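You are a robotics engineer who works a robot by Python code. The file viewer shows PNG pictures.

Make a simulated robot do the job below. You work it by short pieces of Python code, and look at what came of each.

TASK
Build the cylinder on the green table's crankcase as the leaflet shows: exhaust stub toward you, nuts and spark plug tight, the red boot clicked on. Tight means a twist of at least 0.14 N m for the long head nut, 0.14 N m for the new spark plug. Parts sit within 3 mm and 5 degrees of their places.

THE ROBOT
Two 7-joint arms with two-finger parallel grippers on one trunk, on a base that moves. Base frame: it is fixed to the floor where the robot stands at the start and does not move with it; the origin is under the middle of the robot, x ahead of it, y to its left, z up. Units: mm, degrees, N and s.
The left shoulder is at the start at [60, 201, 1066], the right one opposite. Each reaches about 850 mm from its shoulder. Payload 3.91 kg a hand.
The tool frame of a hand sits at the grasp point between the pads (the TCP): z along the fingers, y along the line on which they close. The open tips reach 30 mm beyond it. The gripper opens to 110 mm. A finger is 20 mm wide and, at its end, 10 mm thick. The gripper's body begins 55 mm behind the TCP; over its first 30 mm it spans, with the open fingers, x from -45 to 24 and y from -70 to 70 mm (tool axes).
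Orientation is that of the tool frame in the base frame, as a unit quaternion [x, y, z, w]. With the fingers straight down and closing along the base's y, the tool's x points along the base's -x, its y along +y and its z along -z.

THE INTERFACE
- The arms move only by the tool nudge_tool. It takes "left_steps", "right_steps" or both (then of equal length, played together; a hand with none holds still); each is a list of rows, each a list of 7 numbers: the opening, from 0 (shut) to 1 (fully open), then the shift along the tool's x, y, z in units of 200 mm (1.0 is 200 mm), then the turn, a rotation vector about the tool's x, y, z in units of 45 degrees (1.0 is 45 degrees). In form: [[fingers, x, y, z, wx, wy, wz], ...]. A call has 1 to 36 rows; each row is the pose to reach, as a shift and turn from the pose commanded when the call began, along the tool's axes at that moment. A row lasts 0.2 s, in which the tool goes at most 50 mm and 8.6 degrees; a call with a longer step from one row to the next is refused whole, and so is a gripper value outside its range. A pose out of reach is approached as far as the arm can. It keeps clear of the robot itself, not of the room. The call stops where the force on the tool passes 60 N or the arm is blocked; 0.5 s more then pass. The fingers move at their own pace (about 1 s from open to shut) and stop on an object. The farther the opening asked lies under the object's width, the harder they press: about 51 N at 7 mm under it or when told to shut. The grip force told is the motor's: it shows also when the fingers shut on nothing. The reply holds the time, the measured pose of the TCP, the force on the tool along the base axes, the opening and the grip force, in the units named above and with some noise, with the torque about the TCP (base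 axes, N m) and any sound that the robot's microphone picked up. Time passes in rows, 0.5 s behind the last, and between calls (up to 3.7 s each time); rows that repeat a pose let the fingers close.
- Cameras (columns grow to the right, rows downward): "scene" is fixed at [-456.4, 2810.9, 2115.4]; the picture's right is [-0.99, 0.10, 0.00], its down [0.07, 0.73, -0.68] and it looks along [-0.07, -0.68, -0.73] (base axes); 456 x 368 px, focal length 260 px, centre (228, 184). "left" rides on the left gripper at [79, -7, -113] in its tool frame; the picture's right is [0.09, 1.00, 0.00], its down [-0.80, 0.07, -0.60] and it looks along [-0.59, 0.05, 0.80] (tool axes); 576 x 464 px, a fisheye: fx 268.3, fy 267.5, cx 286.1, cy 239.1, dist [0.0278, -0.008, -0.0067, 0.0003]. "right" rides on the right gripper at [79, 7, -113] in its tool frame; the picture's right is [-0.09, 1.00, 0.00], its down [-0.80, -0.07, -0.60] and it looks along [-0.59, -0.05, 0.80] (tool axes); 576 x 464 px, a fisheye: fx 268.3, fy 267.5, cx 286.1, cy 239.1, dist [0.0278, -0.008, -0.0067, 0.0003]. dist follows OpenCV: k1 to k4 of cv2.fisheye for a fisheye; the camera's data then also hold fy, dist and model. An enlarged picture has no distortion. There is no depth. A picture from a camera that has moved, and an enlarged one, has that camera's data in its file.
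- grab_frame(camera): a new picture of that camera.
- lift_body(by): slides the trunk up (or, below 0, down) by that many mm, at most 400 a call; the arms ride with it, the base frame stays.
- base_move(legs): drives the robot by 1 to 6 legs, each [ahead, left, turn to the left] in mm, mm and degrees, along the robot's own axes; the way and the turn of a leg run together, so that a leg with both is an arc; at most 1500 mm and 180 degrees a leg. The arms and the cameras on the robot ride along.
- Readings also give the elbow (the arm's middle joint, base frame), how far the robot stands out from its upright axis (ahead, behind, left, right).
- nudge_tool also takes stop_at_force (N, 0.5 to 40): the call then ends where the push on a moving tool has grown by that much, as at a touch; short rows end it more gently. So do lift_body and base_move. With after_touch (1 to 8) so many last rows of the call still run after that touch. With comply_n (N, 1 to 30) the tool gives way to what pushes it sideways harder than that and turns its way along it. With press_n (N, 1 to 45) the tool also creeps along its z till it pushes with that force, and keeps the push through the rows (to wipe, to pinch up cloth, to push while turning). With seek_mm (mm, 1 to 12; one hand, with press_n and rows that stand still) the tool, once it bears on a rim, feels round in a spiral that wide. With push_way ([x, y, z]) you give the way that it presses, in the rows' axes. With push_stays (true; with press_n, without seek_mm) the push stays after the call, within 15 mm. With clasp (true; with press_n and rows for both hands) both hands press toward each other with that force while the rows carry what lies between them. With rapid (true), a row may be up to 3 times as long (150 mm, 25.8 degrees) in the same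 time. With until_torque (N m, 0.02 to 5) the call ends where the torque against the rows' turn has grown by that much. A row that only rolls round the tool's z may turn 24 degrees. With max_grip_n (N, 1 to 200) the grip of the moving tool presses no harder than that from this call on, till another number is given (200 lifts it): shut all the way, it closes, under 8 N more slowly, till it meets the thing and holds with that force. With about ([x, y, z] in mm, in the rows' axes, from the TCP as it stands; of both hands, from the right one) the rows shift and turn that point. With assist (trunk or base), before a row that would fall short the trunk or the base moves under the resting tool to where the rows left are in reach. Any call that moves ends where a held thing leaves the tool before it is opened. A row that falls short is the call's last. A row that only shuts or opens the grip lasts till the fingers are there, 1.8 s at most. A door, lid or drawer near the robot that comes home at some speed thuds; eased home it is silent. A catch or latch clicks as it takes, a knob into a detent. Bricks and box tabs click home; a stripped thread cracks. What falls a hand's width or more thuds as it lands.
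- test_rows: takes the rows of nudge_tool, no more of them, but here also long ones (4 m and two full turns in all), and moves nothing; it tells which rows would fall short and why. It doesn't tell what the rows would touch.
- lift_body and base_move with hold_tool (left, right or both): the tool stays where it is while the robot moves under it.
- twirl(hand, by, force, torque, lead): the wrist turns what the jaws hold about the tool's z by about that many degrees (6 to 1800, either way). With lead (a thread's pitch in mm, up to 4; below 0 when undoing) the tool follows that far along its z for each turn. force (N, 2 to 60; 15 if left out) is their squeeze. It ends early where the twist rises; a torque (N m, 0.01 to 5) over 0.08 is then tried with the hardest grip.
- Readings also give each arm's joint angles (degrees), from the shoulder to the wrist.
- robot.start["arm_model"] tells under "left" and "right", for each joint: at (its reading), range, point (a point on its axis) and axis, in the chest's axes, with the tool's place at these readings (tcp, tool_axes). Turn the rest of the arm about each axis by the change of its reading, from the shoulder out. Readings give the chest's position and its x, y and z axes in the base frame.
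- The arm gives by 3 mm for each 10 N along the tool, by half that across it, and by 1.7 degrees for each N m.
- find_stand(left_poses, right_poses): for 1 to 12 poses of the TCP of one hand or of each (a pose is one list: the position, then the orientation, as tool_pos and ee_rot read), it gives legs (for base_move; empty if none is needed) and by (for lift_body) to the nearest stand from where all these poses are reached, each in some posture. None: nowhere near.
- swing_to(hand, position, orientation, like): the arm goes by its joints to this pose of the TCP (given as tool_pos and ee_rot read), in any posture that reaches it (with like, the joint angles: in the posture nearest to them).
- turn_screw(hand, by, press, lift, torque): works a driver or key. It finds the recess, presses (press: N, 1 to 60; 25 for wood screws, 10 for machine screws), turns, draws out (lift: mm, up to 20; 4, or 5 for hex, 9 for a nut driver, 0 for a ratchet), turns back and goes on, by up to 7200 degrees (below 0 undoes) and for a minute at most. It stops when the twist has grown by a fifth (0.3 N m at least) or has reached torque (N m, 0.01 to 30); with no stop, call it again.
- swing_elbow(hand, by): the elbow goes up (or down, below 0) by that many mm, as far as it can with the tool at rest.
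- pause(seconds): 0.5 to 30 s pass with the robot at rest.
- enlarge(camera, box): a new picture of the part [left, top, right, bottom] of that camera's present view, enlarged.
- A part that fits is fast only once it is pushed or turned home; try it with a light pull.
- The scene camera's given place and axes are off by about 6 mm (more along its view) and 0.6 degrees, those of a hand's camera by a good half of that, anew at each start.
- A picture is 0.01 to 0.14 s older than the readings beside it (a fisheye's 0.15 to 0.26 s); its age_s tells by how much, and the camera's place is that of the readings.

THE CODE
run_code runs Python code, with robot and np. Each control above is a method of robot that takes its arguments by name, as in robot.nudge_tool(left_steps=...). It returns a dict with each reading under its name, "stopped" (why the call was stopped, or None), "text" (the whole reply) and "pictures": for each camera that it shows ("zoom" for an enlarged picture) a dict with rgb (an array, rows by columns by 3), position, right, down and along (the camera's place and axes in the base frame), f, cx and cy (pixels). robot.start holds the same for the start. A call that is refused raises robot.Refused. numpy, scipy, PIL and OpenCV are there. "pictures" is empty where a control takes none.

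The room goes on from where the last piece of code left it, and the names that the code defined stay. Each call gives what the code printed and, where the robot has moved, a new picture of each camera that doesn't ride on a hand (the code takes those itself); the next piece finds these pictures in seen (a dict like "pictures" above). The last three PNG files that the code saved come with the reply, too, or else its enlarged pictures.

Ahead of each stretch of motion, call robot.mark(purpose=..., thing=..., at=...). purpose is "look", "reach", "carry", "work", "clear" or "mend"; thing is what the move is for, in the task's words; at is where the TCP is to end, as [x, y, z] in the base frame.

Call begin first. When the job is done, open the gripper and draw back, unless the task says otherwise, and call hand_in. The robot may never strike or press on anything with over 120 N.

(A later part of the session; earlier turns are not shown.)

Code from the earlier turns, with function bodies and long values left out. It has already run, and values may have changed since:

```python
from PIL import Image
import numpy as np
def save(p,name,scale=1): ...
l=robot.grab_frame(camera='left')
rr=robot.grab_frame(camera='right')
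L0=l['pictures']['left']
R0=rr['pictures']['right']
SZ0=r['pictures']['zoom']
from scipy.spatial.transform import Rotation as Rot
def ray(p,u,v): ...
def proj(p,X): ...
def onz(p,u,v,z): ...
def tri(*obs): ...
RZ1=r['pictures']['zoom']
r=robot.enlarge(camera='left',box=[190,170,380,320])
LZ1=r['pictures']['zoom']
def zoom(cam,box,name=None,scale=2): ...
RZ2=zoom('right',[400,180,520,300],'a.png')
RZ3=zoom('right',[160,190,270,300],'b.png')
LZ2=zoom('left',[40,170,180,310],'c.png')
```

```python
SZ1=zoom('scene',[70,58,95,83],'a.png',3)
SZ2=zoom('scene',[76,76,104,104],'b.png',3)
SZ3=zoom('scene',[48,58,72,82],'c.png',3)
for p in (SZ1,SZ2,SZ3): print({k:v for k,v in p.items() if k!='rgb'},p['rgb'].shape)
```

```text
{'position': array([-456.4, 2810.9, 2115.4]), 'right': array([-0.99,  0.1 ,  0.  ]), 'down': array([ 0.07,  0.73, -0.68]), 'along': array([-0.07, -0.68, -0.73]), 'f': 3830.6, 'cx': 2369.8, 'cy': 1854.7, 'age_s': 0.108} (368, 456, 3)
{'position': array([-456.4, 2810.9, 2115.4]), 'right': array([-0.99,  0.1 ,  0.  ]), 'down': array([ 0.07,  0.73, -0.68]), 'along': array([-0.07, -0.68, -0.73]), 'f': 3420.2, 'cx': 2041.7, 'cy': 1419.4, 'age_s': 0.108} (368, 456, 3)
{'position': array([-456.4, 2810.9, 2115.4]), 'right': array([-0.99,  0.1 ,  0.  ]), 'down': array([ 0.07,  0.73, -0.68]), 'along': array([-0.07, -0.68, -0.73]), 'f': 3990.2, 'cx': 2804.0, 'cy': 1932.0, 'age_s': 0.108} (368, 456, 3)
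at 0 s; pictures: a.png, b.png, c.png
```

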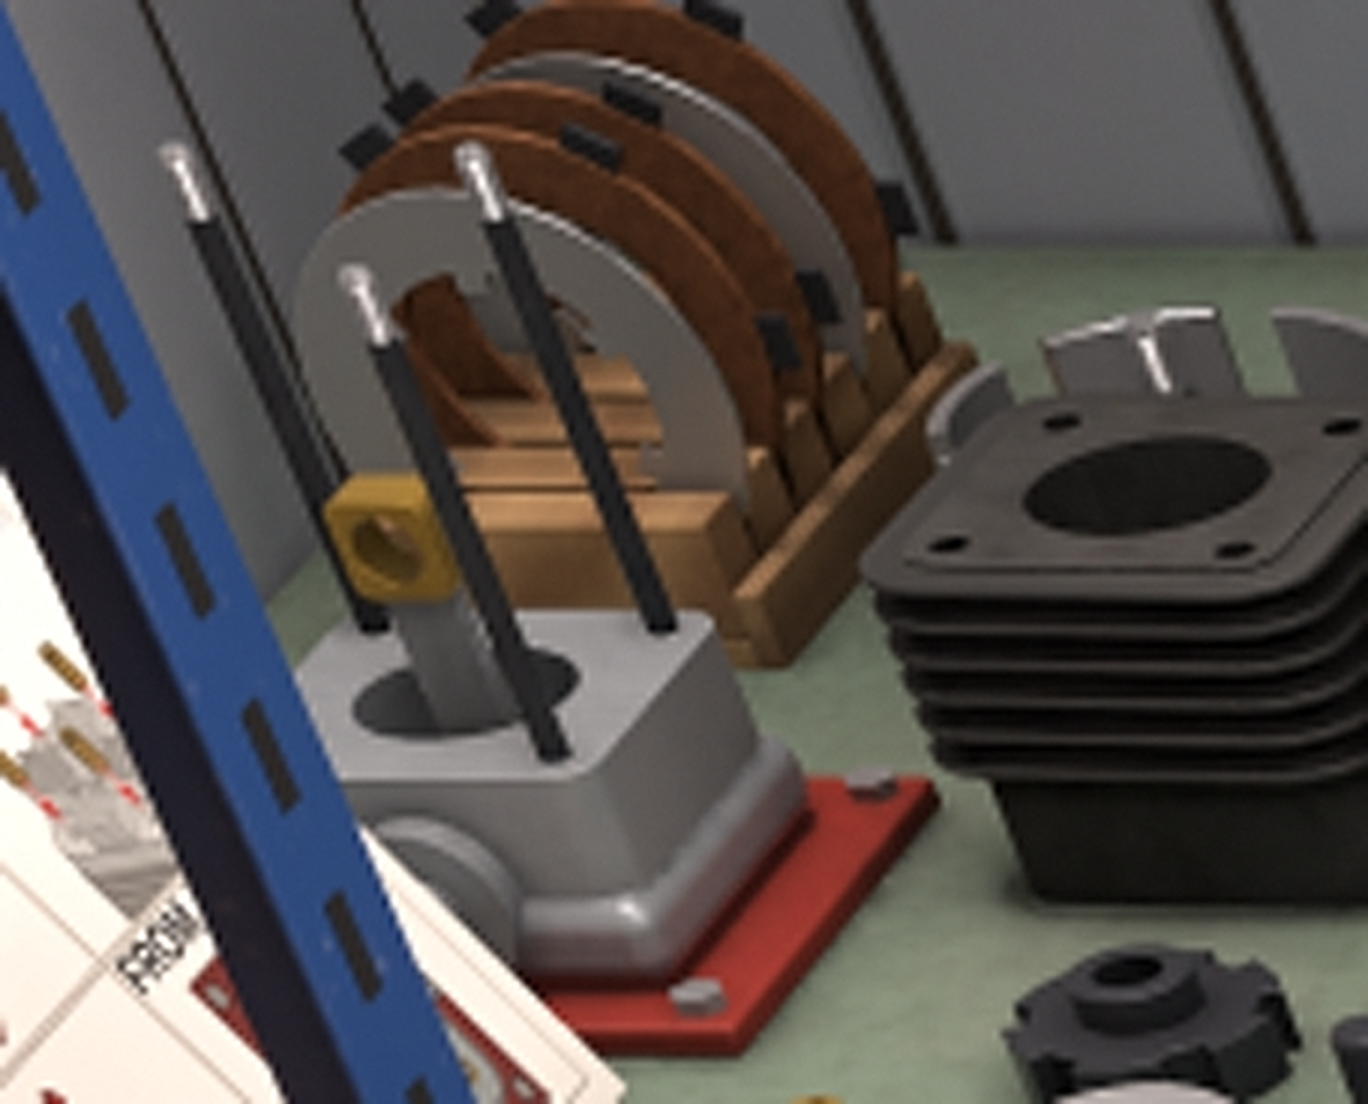

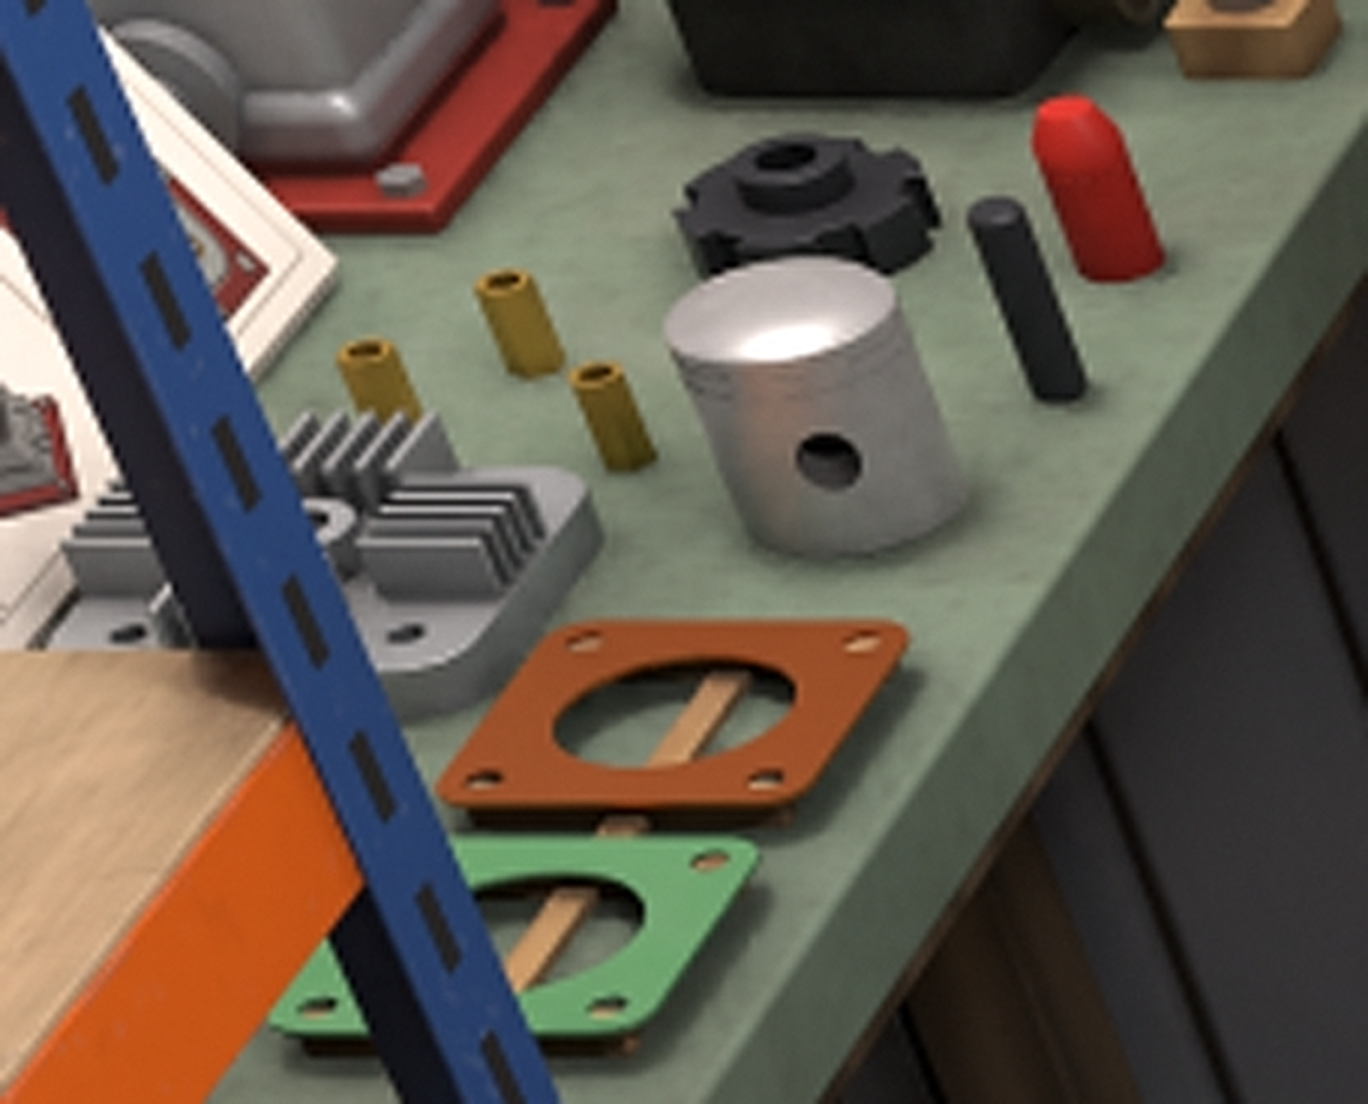

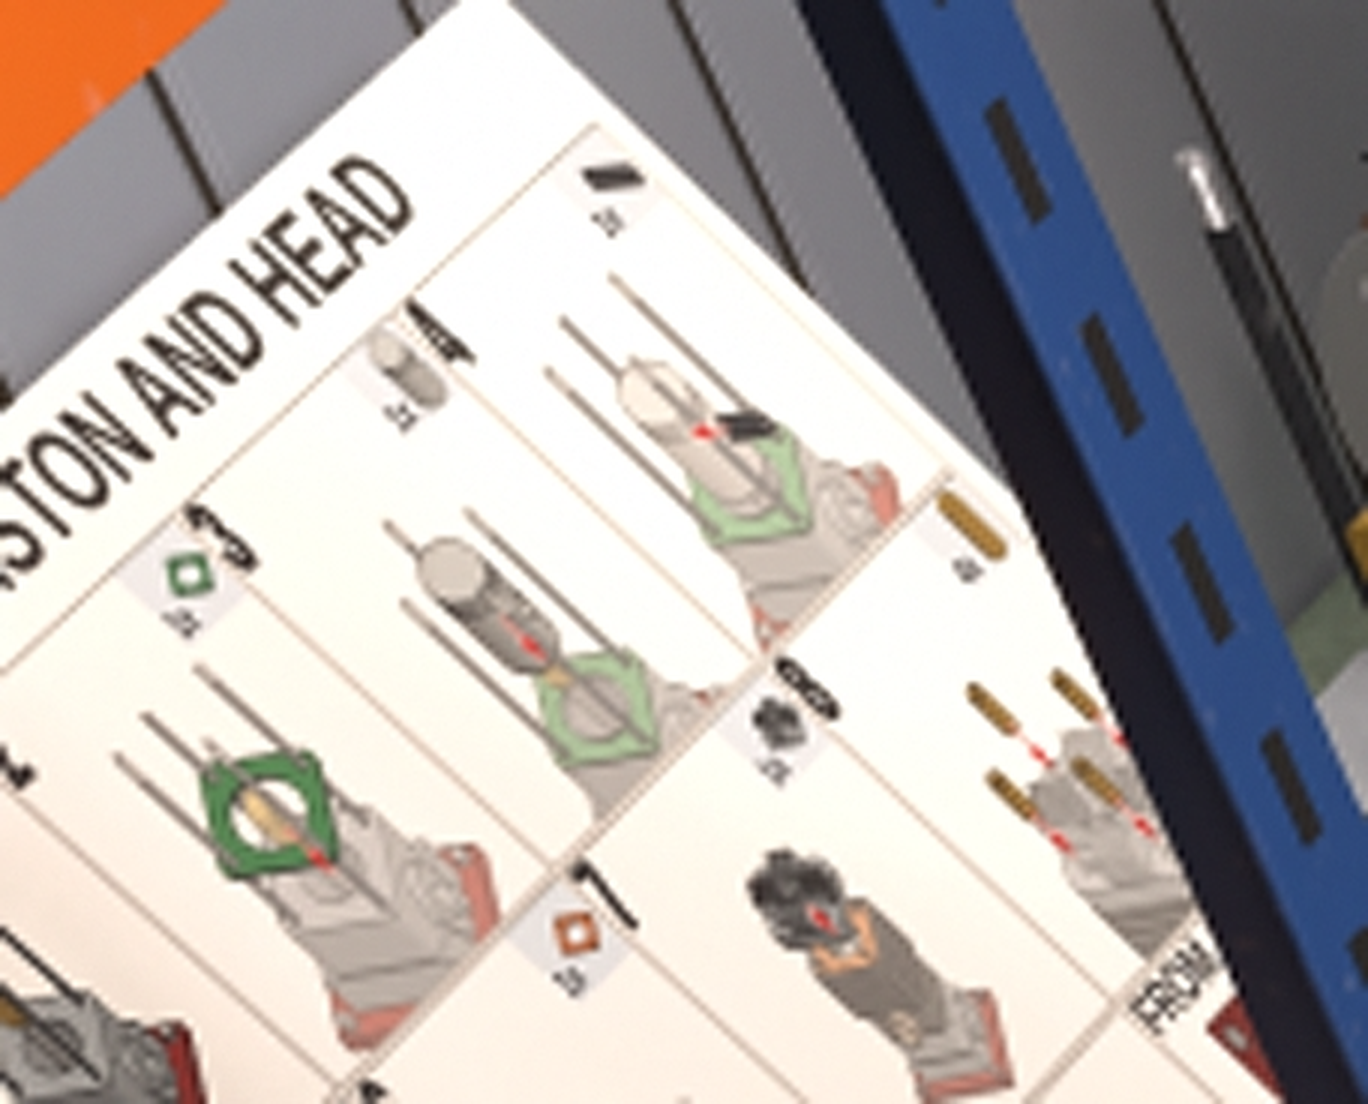

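```python
def T(name,*o):
    X,res=tri(*[(p,u/s,v/s) for p,u,v,s in o]); print(name,X,res); return X
M={}
M['or1']=[(LZ1,547,388,2),(RZ2,391,388,2),(SZ2,862,642,3)]
M['or2']=[(LZ1,724,413,2),(RZ2,594,389,2),(SZ2,766,780,3)]
M['or3']=[(LZ1,519,531,2),(RZ2,314,551,2),(SZ2,584,641,3)]
M['or4']=[(LZ1,686,555,2),(RZ2,501,553,2),(SZ2,484,779,3)]
M['gr1']=[(LZ1,823,430,2),(RZ2,710,390,2),(SZ2,709,859,3)]
M['gr2']=[(LZ1,995,456,2),(RZ2,911,392,2),(SZ2,607,1006,3)]
M['gr3']=[(LZ1,778,569,2),(RZ2,608,554,2)]
M['gr4']=[(LZ1,939,592,2),(RZ2,796,556,2),(SZ2,317,1006,3)]
M['nutA']=[(LZ1,95,636,2),(RZ1,942,744,2),(SZ2,503,281,3)]
M['nutB']=[(LZ1,188,686,2),(RZ1,1037,789,2),(SZ2,366,351,3)]
M['nutC']=[(LZ1,223,575,2),(SZ2,596,373,3)]
M['nutD']=[(LZ2,325,504,2),(RZ3,369,717,2),(SZ0,695,245,2.5)]
M['plug']=[(LZ2,763,411,2),(RZ1,444,501,2),(SZ0,737,335,2.5)]
M['cy1']=[(LZ2,652,545,2),(RZ1,272,703,2),(SZ0,648,276,2.5)]
M['cy2']=[(LZ2,831,574,2),(RZ1,499,711,2),(SZ0,605,327,2.5)]
M['cy3']=[(LZ2,690,670,2),(RZ1,269,864,2),(SZ0,535,275,2.5)]
M['cy4']=[(RZ1,479,872,2),(SZ0,489,324,2.5)]
M['knob']=[(LZ2,484,302,2),(RZ3,747,279,2),(SZ0,831,322,2.5)]
M['shaft']=[(LZ2,491,649,2),(RZ3,724,962,2)]
M['boot']=[(RZ1,860,451,2),(SZ2,1064,108,3)]
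M['pin']=[(LZ1,117,384,2),(SZ2,994,211,3)]
M['pist']=[(LZ1,288,488,2),(SZ2,780,310,3)]
M['bolt']=[(LZ2,1112,708,2),(RZ1,679,846,2),(SZ1,697,990,3)]
for k,v in M.items():
    T(k,*v)
    if len(v)==3: T('    LR',*v[:2])
```

```text
or1 [636.9 188.2 815.9] [5.3, 0.6, 4.7]
    LR [634.4 187.7 815.4] [2.9, 2.9]
or2 [643.2 259.1 815.6] [6.2, 1.1, 5.1]
    LR [639.5 257.5 816.9] [3.5, 3.5]
or3 [707.4 181.9 815.9] [6.1, 0.6, 5.4]
    LR [704.  181.1 815.8] [3.3, 3.3]
or4 [714.2 252.7 815.8] [6.3, 1.1, 5.1]
    LR [710.8 251.7 816. ] [3.7, 3.7]
gr1 [647.2 299.4 816. ] [6.0, 1.1, 5.0]
    LR [643.1 297.3 817.9] [3.4, 3.4]
gr2 [654.  370.5 815.7] [6.4, 1.5, 4.9]
    LR [649.8 367.9 817.7] [3.8, 3.8]
gr3 [713.9 291.1 817.1] [3.7, 3.7]
gr4 [724.9 364.  815.7] [6.7, 1.8, 5.0]
    LR [720.2 361.4 817.8] [4.1, 4.1]
nutA [769.7   3.2 828.8] [6.5, 1.3, 5.5]
    LR [769.    3.2 825.6] [3.8, 3.8]
nutB [795.3  41.  828.9] [6.7, 1.5, 5.3]
    LR [794.4  41.1 826.1] [4.1, 4.1]
nutC [729.8  61.  829.8] [5.6, 5.6]
nutD [ 716.1 -430.7  827.7] [5.6, 2.1, 6.5]
    LR [ 719.3 -436.3  818.6] [2.0, 2.0]
plug [ 616.  -171.3  876.1] [4.8, 1.9, 5.7]
    LR [ 616.7 -172.7  870. ] [1.8, 1.8]
cy1 [ 678.3 -229.9  889.6] [5.6, 1.7, 6.2]
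    LR [ 679.9 -231.9  882.9] [2.2, 2.2]
cy2 [ 688.  -159.4  889. ] [5.4, 1.2, 5.8]
    LR [ 688.3 -160.2  884.3] [2.4, 2.4]
cy3 [ 749.8 -240.3  888.9] [5.8, 1.0, 6.0]
    LR [ 750.7 -241.6  883.8] [2.7, 2.7]
cy4 [ 761.6 -170.4  891.3] [3.1, 3.1]
knob [ 605.4 -313.2  822.9] [5.2, 2.7, 6.2]
    LR [ 607.6 -317.9  812.9] [1.5, 1.5]
shaft [ 764.8 -349.2  863.7] [2.9, 2.9]
boot [628.4 -43.4 850.4] [2.8, 2.8]
pin [623.7  34.9 857.5] [5.3, 5.3]
pist [662.7  94.5 860.1] [6.0, 6.0]
bolt [826.7 -90.3 817.4] [5.9, 0.9, 5.1]
    LR [826.  -90.5 814.5] [3.3, 3.3]
at 0 s; pictures: none, as the robot has not moved
```

```python
SZ4=zoom('scene',[80,0,220,160],'a.png',2.5)
for n,(u,v) in dict(door1=(415,10),door2=(415,160),sk1=(428,200),sk2=(443,370),baseFL=(655,96),baseL=(785,20),baseR=(520,20),legR=(445,262),legL=(800,272),post=(835,265)).items():
    print(n,onz(R0,u/2,v/2,0),onz(R0,u/2,v/2,250))
zt=805
print('table edge',onz(RZ1,10/2,266/2,zt),onz(RZ1,950/2,272/2,zt),onz(RZ2,1078/2,312/2,zt))
print('leaflet foot',onz(RZ1,765/2,843/2,zt),onz(RZ2,625/2,828/2,zt))
print('plate',onz(RZ1,705/2,812/2,zt+7))
# cylinder outline
for n,(u,v) in dict(h1=(272,703),h2=(499,711),h3=(269,864),h4=(479,872),l=(205,780),r=(557,795),f=(386,650),b=(372,906),bl=(291,786),br=(469,792),bf=(382,724),bb=(378,853)).items():
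    print(n,onz(RZ1,u/2,v/2,889))
for n,(u,v) in dict(h1=(345,595),h2=(508,618),h3=(331,716),h4=(486,736),l=(298,600),r=(554,625),f=(350,562)).items():
    print('head',n,onz(LZ1,u/2,v/2,822))
def ony(p,u,v,y):
    o,d=ray(p,u,v); return o+d*(y-o[1])/d[1]
print('plate corners',onz(SZ1,742/3,1040/3,813),onz(SZ1,930/3,778/3,813))
print('stud FL',ony(SZ1,552/3,757/3,-115),ony(SZ1,352/3,272/3,-115))
print('stud FR',ony(SZ1,660/3,628/3,-187),ony(SZ1,468/3,150/3,-187))
print('stud BR',ony(SZ1,375/3,630/3,-193),ony(SZ1,172/3,150/3,-193))
print('eye',ony(SZ1,388/3,548/3,-145))
```

```text
door1 [ -26.47 -484.63    0.  ] [  42.41 -423.85  250.  ]
door2 [ 338.97 -534.26   -0.  ] [ 337.24 -463.89  250.  ]
sk1 [ 441.   -519.42    0.  ] [ 419.55 -451.92  250.  ]
sk2 [ 891.81 -567.19    0.  ] [ 783.25 -490.46  250.  ]
baseFL [250.    21.26   0.  ] [265.45 -15.71 250.  ]
baseL [ 47.53 335.28   0.  ] [102.11 237.63 250.  ]
baseR [  44.56 -257.16    0.  ] [  99.72 -240.34  250.  ]
legR [ 600.74 -504.86    0.  ] [ 548.42 -440.18  250.  ]
legL [684.36 379.22   0.  ] [615.89 273.08 250.  ]
post [663.34 477.79   0.  ] [598.93 352.6  250.  ]
table edge [ 561.37 -304.16  805.  ] [589.97  -8.23 805.  ] [634.57 425.5  805.  ]
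leaflet foot [842.08 -54.01 805.  ] [886.66 374.27 805.  ]
plate [815.25 -80.07 812.  ]
h1 [ 677.58 -231.36  889.  ]
h2 [ 687.29 -160.45  889.  ]
h3 [ 749.17 -241.21  889.  ]
h4 [ 759.44 -170.39  889.  ]
l [ 708.54 -257.16  889.  ]
r [ 725.54 -143.07  889.  ]
f [ 659.39 -193.9   889.  ]
b [ 773.  -208.2  889. ]
bl [ 713.71 -229.56  889.  ]
br [ 721.61 -171.77  889.  ]
bf [ 689.44 -197.67  889.  ]
bb [ 747.2 -203.9  889. ]
head h1 [735.12 110.35 822.  ]
head h2 [741.67 179.45 822.  ]
head h3 [805.25 103.73 822.  ]
head h4 [811.54 173.54 822.  ]
head l [739.55  90.57 822.  ]
head r [743.82 199.27 822.  ]
head f [717.4 112.5 822. ]
plate corners [819.65 -79.66 813.  ] [ 811.72 -224.37  813.  ]
stud FL [ 851.98 -115.    869.1 ] [ 851.03 -115.    985.25]
stud FR [ 845.89 -187.    869.1 ] [ 844.9  -187.    984.71]
stud BR [ 915.99 -193.    869.13] [ 915.33 -193.    985.21]
eye [ 882.95 -145.    908.56]
at 0 s; pictures: a.png
```

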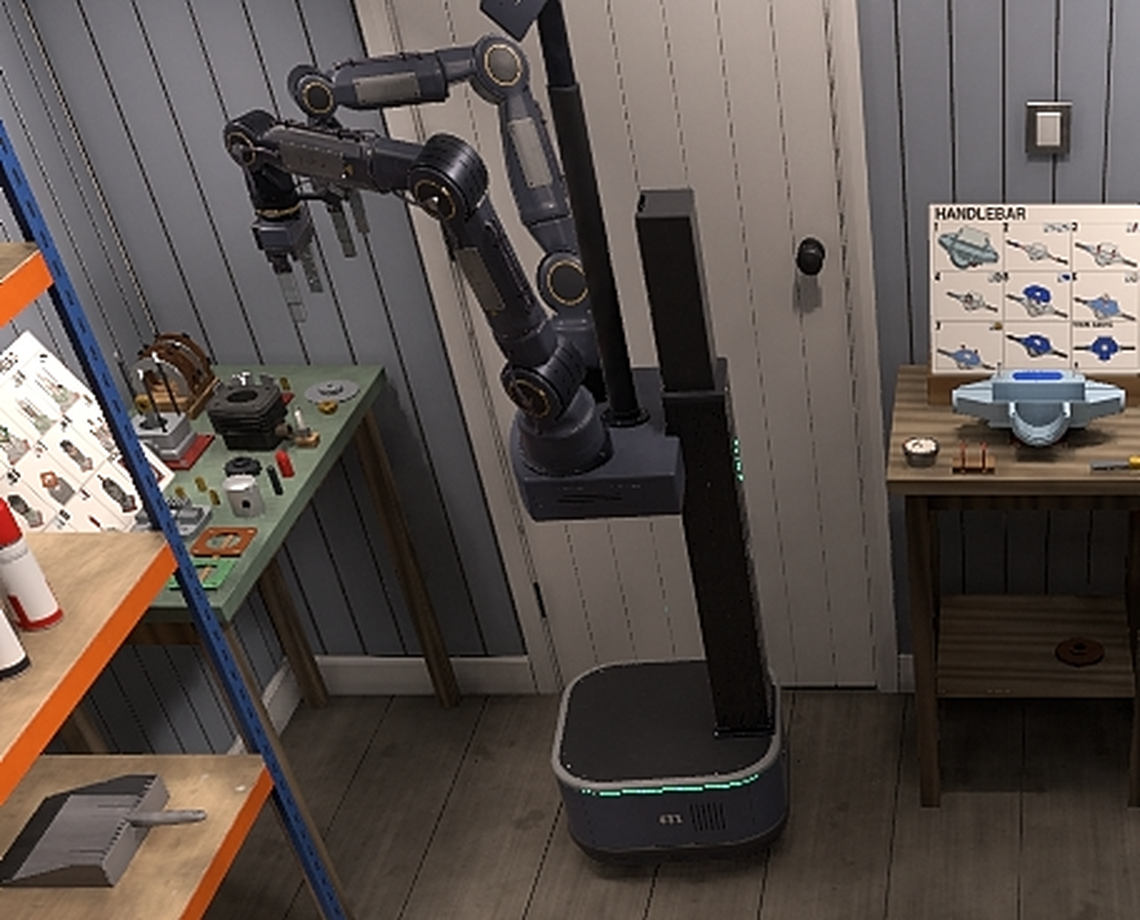

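```python
ST=robot.start
def show(r,h=None):
    global ST; ST=r
    print('stopped:',r['stopped'],'t',r['time_s'])
    for s in ([h] if h else ['left','right']):
        R=Rot.from_quat(r[s+'_ee_rot']).as_matrix()
        print(s,r[s+'_tool_pos'],'z',R[:,2].round(3).tolist(),'yaw',round(np.degrees(np.arctan2(-R[0,1],R[1,1])),2),'F',r[s+'_force'],'M',r[s+'_moment'],'w',r[s+'_grip_width'],'gf',r[s+'_finger_force'],'\n   q',r[s+'_joint angles'],'elb',r[s+'_elbow'])
    known=('time_s','left_','right_','trunk','robot x','stands','chest')
    ex=[t for t in r['text'].split('\n') if not t.startswith(known)]
    if ex: print('   ',ex)
robot.mark(purpose='reach',thing='green gasket',at=[772,100,1268])
r=robot.lift_body(by=60)
r=robot.base_move(legs=[[340,20,-10]]); print(r['text']); ST=r
L1=robot.grab_frame(camera='left')['pictures']['left']; R1=robot.grab_frame(camera='right')['pictures']['right']
save(L1,'a.png',2); save(R1,'b.png',2)
```

```text
time_s: 3.9
left_tool_pos: [774.3, 102.9, 1267.9]
left_ee_rot: [0.083, 0.997, 0.0, -0.002]
left_force: [0.0, 0.3, 0.2]
left_moment: [-0.02, -0.02, 0.03]
left_grip_width: 110.2
left_finger_force: 0.0
left_joint angles: [-22.5, 10.4, -0.9, 82.0, -18.5, 95.0, 21.2]
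left_elbow: [504.5, 262.4, 1448.7]
right_tool_pos: [717.3, -251.0, 1242.2]
right_ee_rot: [0.083, 0.997, -0.001, -0.002]
right_force: [0.4, 0.0, 0.2]
right_moment: [-0.01, -0.01, -0.02]
right_grip_width: 110.0
right_finger_force: 0.0
right_joint angles: [-9.4, 10.9, 13.8, 86.5, -20.9, 91.1, 24.3]
right_elbow: [414.0, -329.7, 1441.8]
trunk travel left (down, up): [-571.0, 19.0]
robot x, y, heading: [343.1, -10.0, -9.9]
stands out: [460.0, 287.0, 366.0, 380.0]
chest position: [343.6, -9.5, 1127.7]
chest axes: [[0.9862, -0.1658, -0.0018], [0.1658, 0.9862, 0.0], [0.0018, -0.0003, 1.0]]
at 4 s; pictures: scene, a.png, b.png
```

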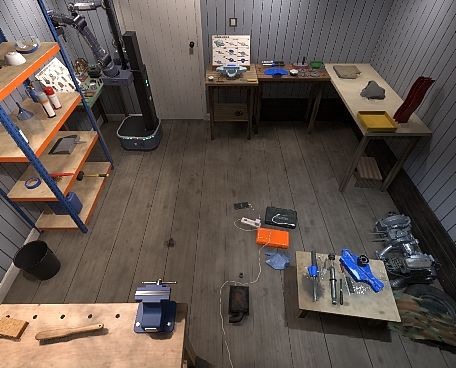

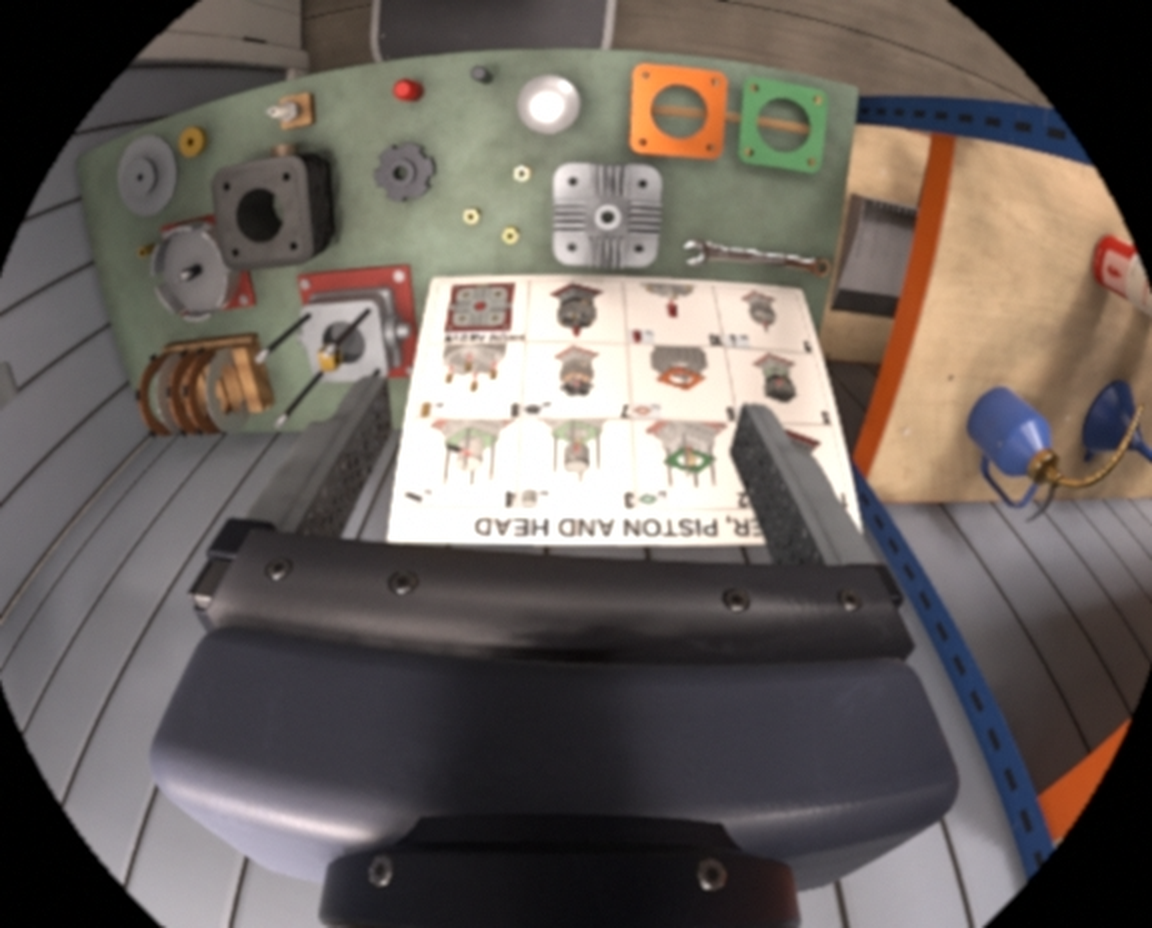

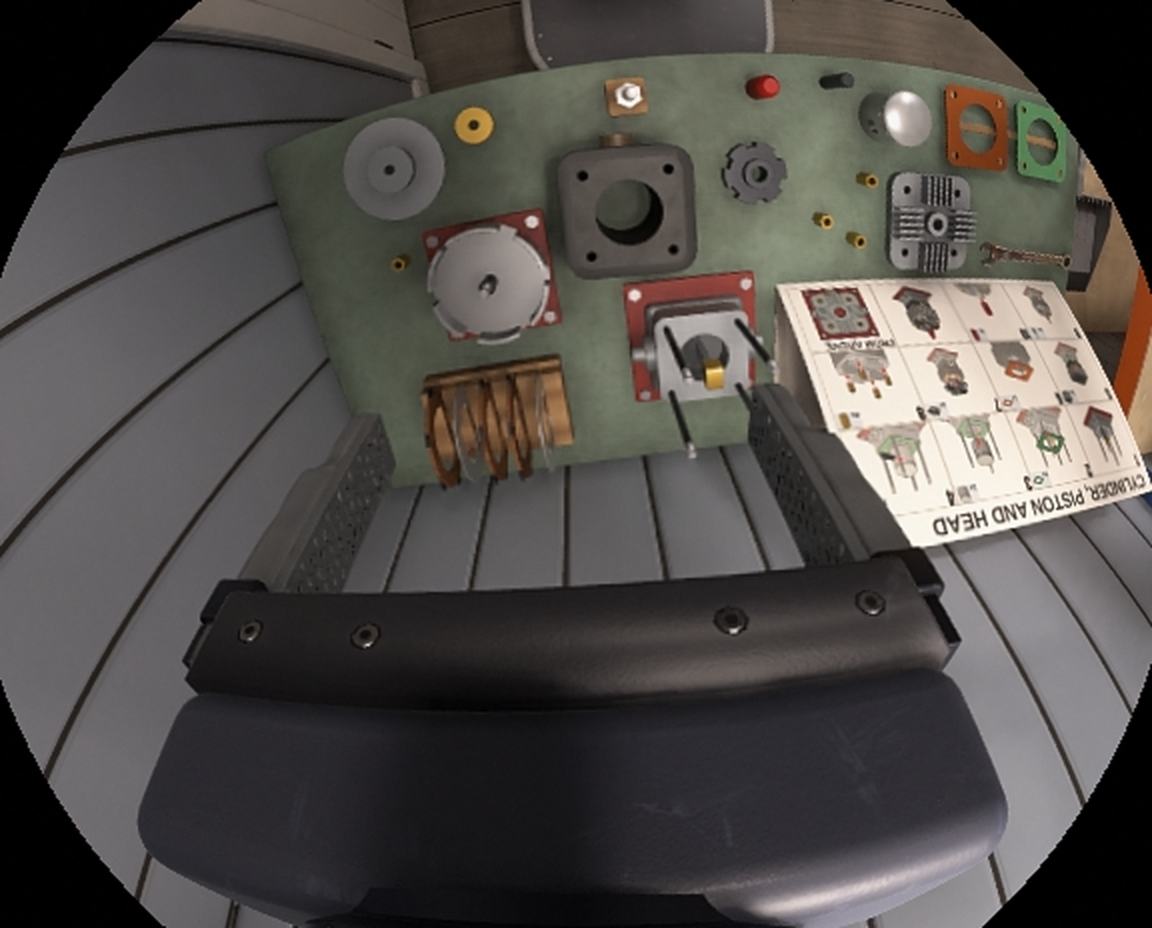

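```python
ST1=ST
def rot180(name):
    Image.open(name).rotate(180).save(name)
p=zoom('left',[195,128,315,225],'a.png'); rot180('a.png')
p=zoom('left',[305,128,425,225],'b.png'); rot180('b.png')
p=zoom('right',[405,165,505,265],'c.png'); rot180('c.png')
```

```text
at 4 s; pictures: a.png, b.png, c.png
```

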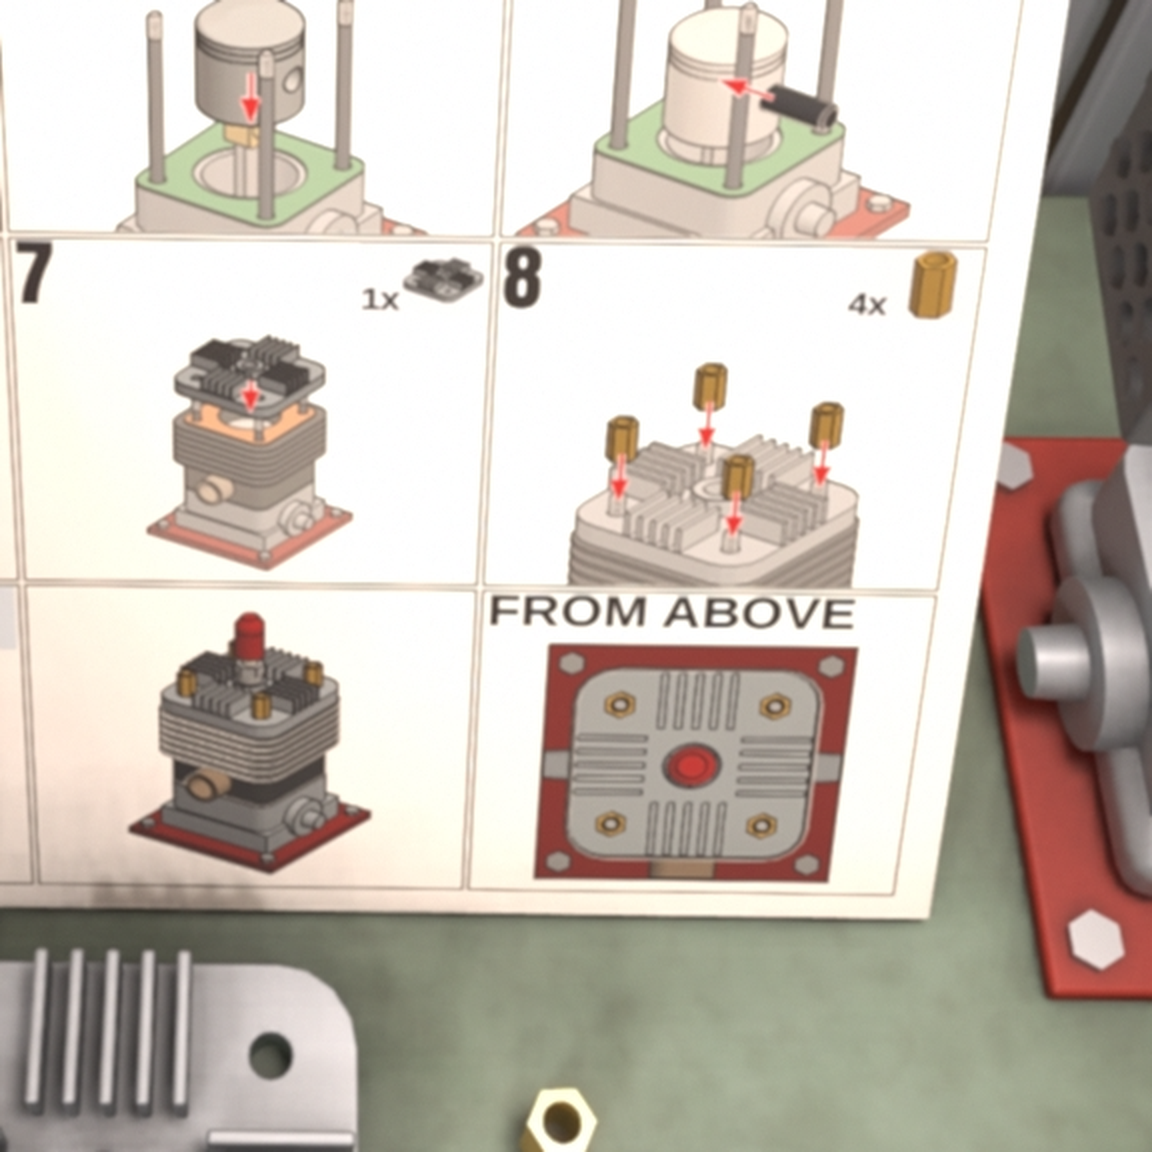

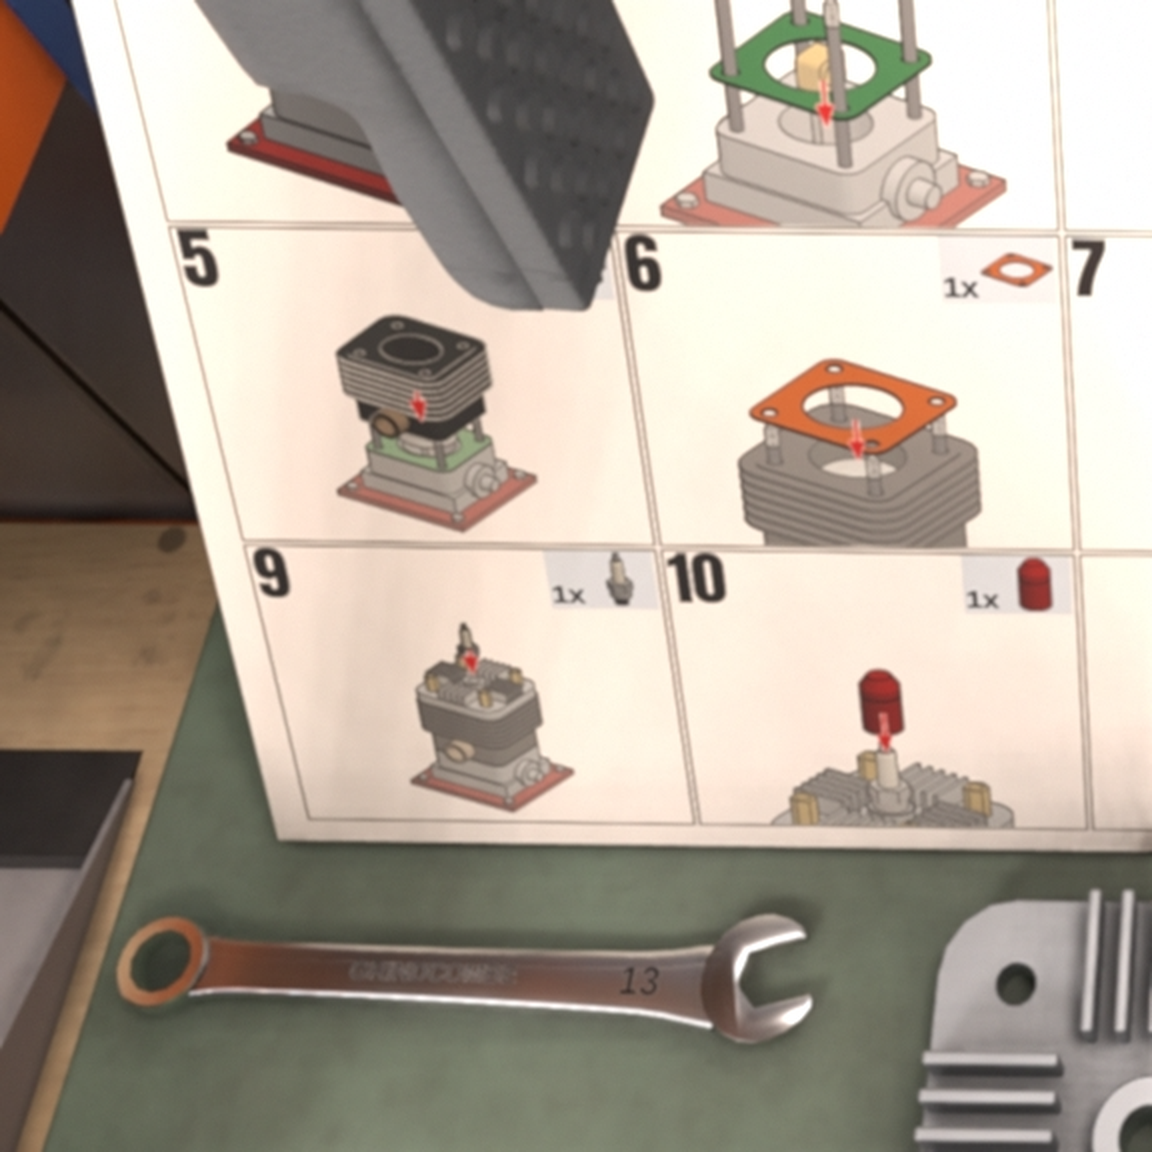

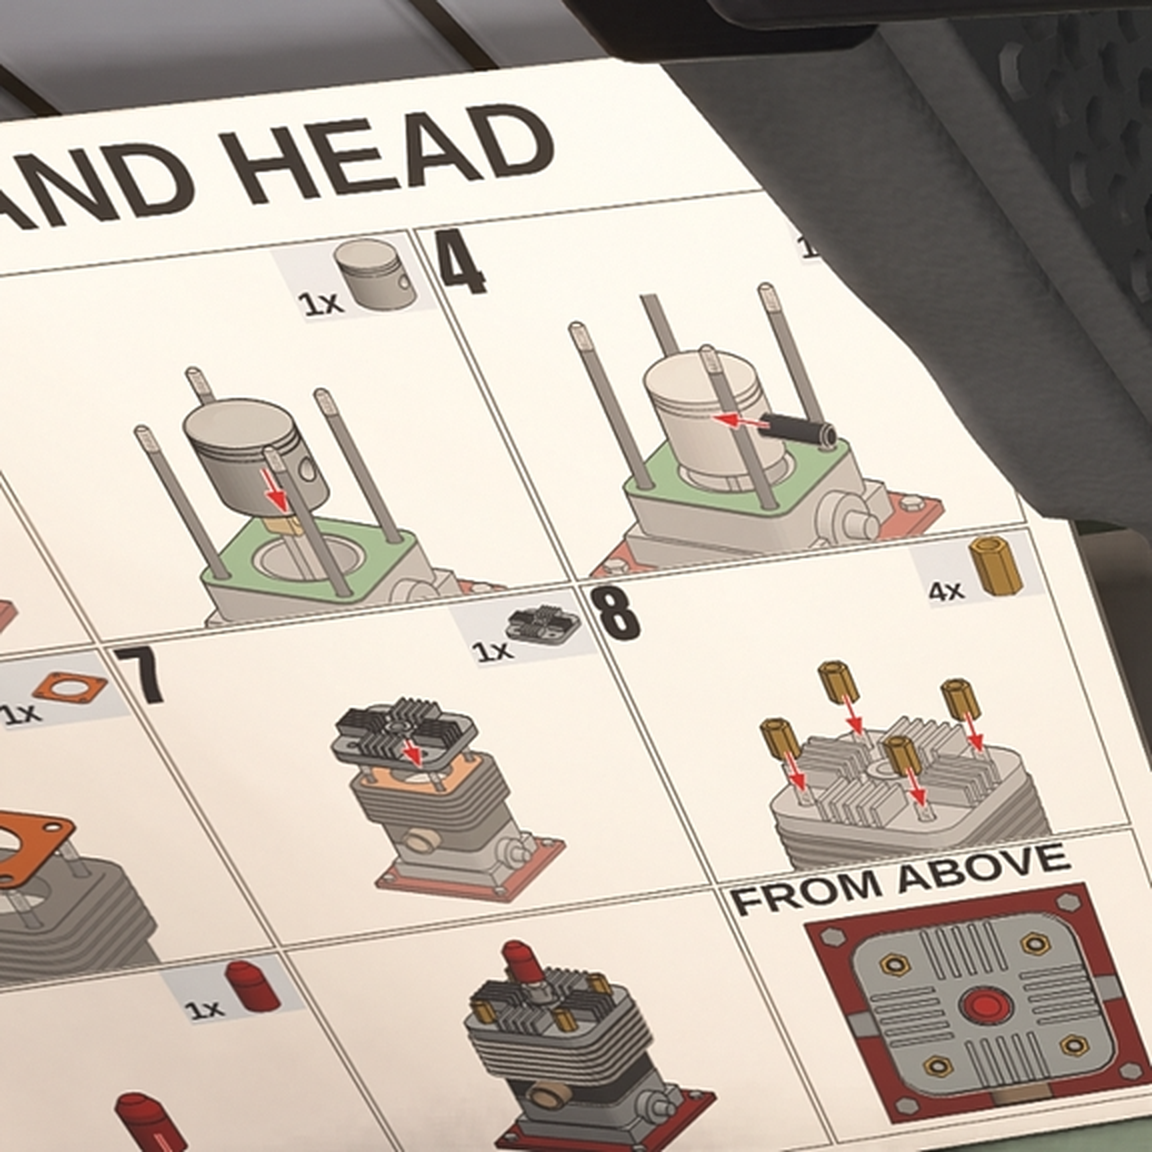

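```python
RZ4=zoom('right',[300,130,400,235],'a.png')
LZ4=zoom('left',[120,125,215,220],'b.png')
RZ5=zoom('right',[265,35,365,145],'c.png')
```

```text
at 4 s; pictures: a.png, b.png, c.png
```

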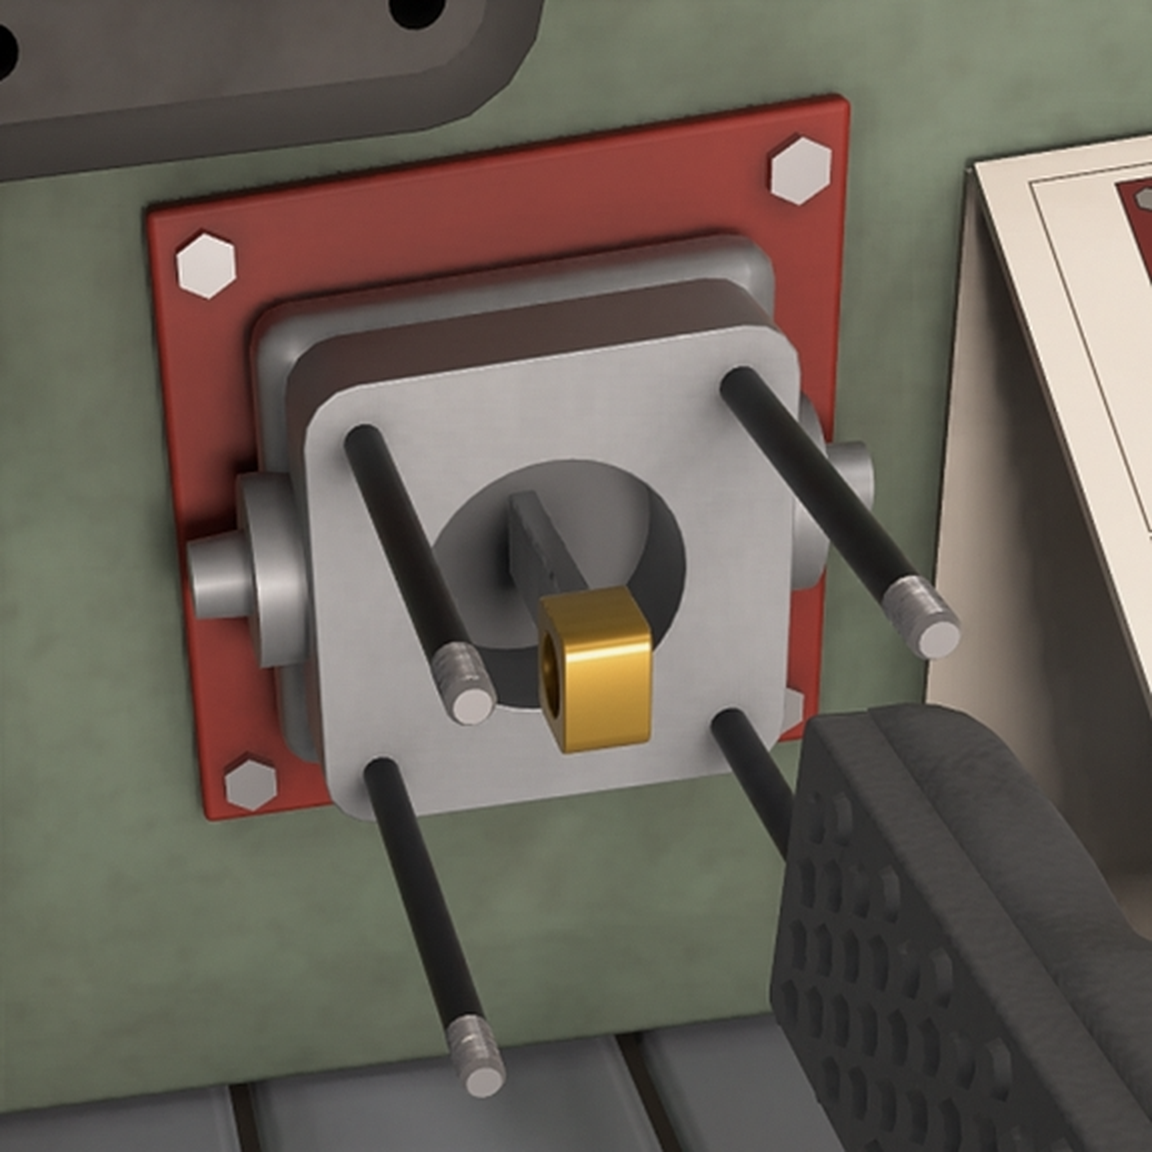

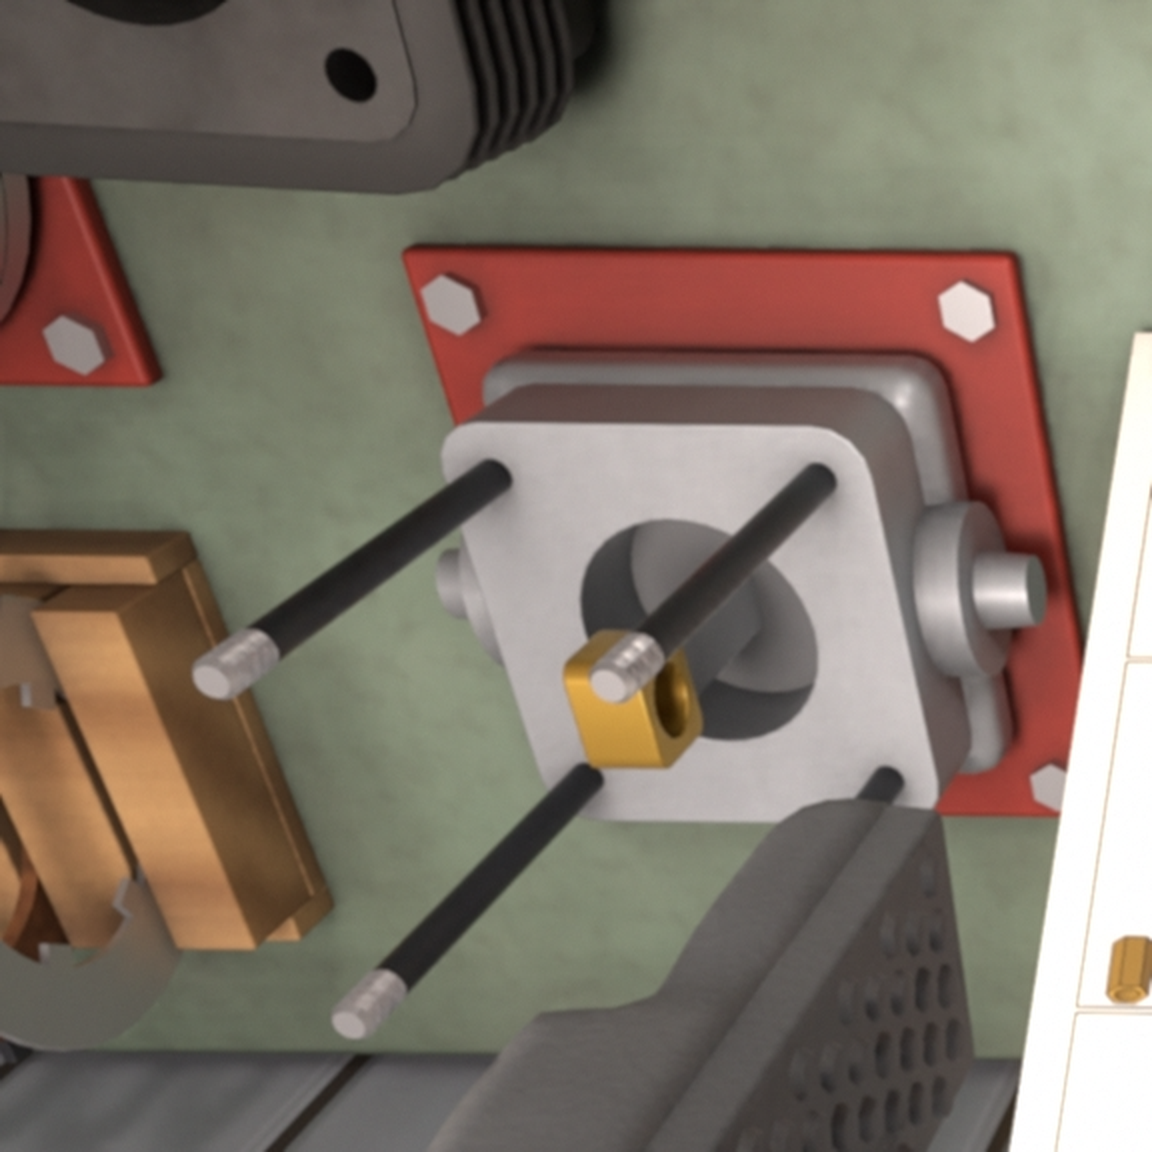

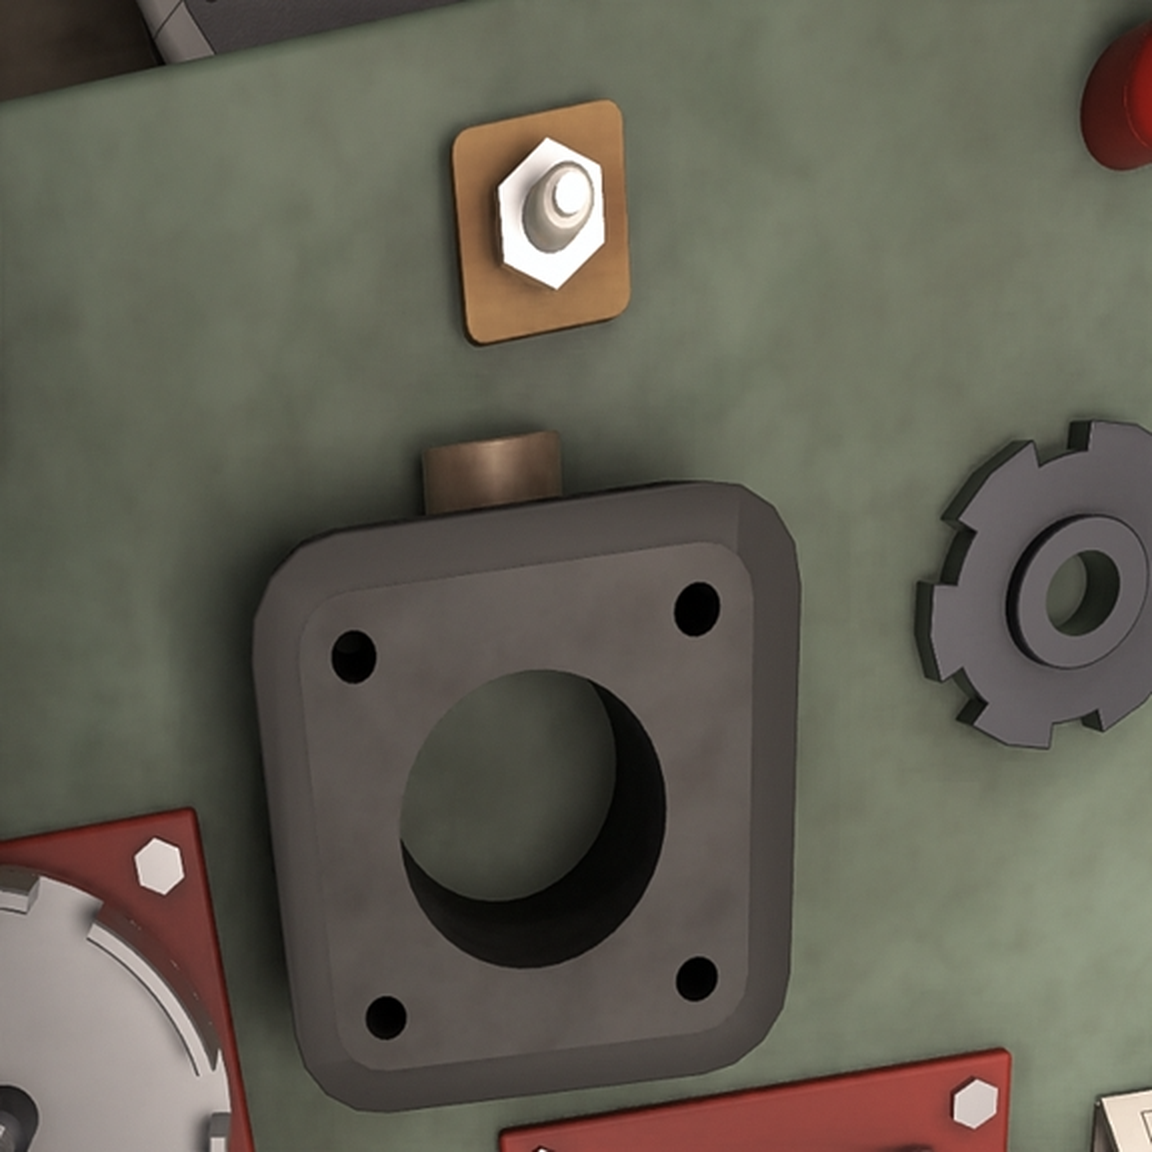

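```python
LZ5=zoom('left',[225,25,340,140],'a.png')
LZ6=zoom('left',[310,20,420,100],'b.png')
RZ6=zoom('right',[400,30,510,140],'c.png')
```

```text
at 4 s; pictures: a.png, b.png, c.png
```

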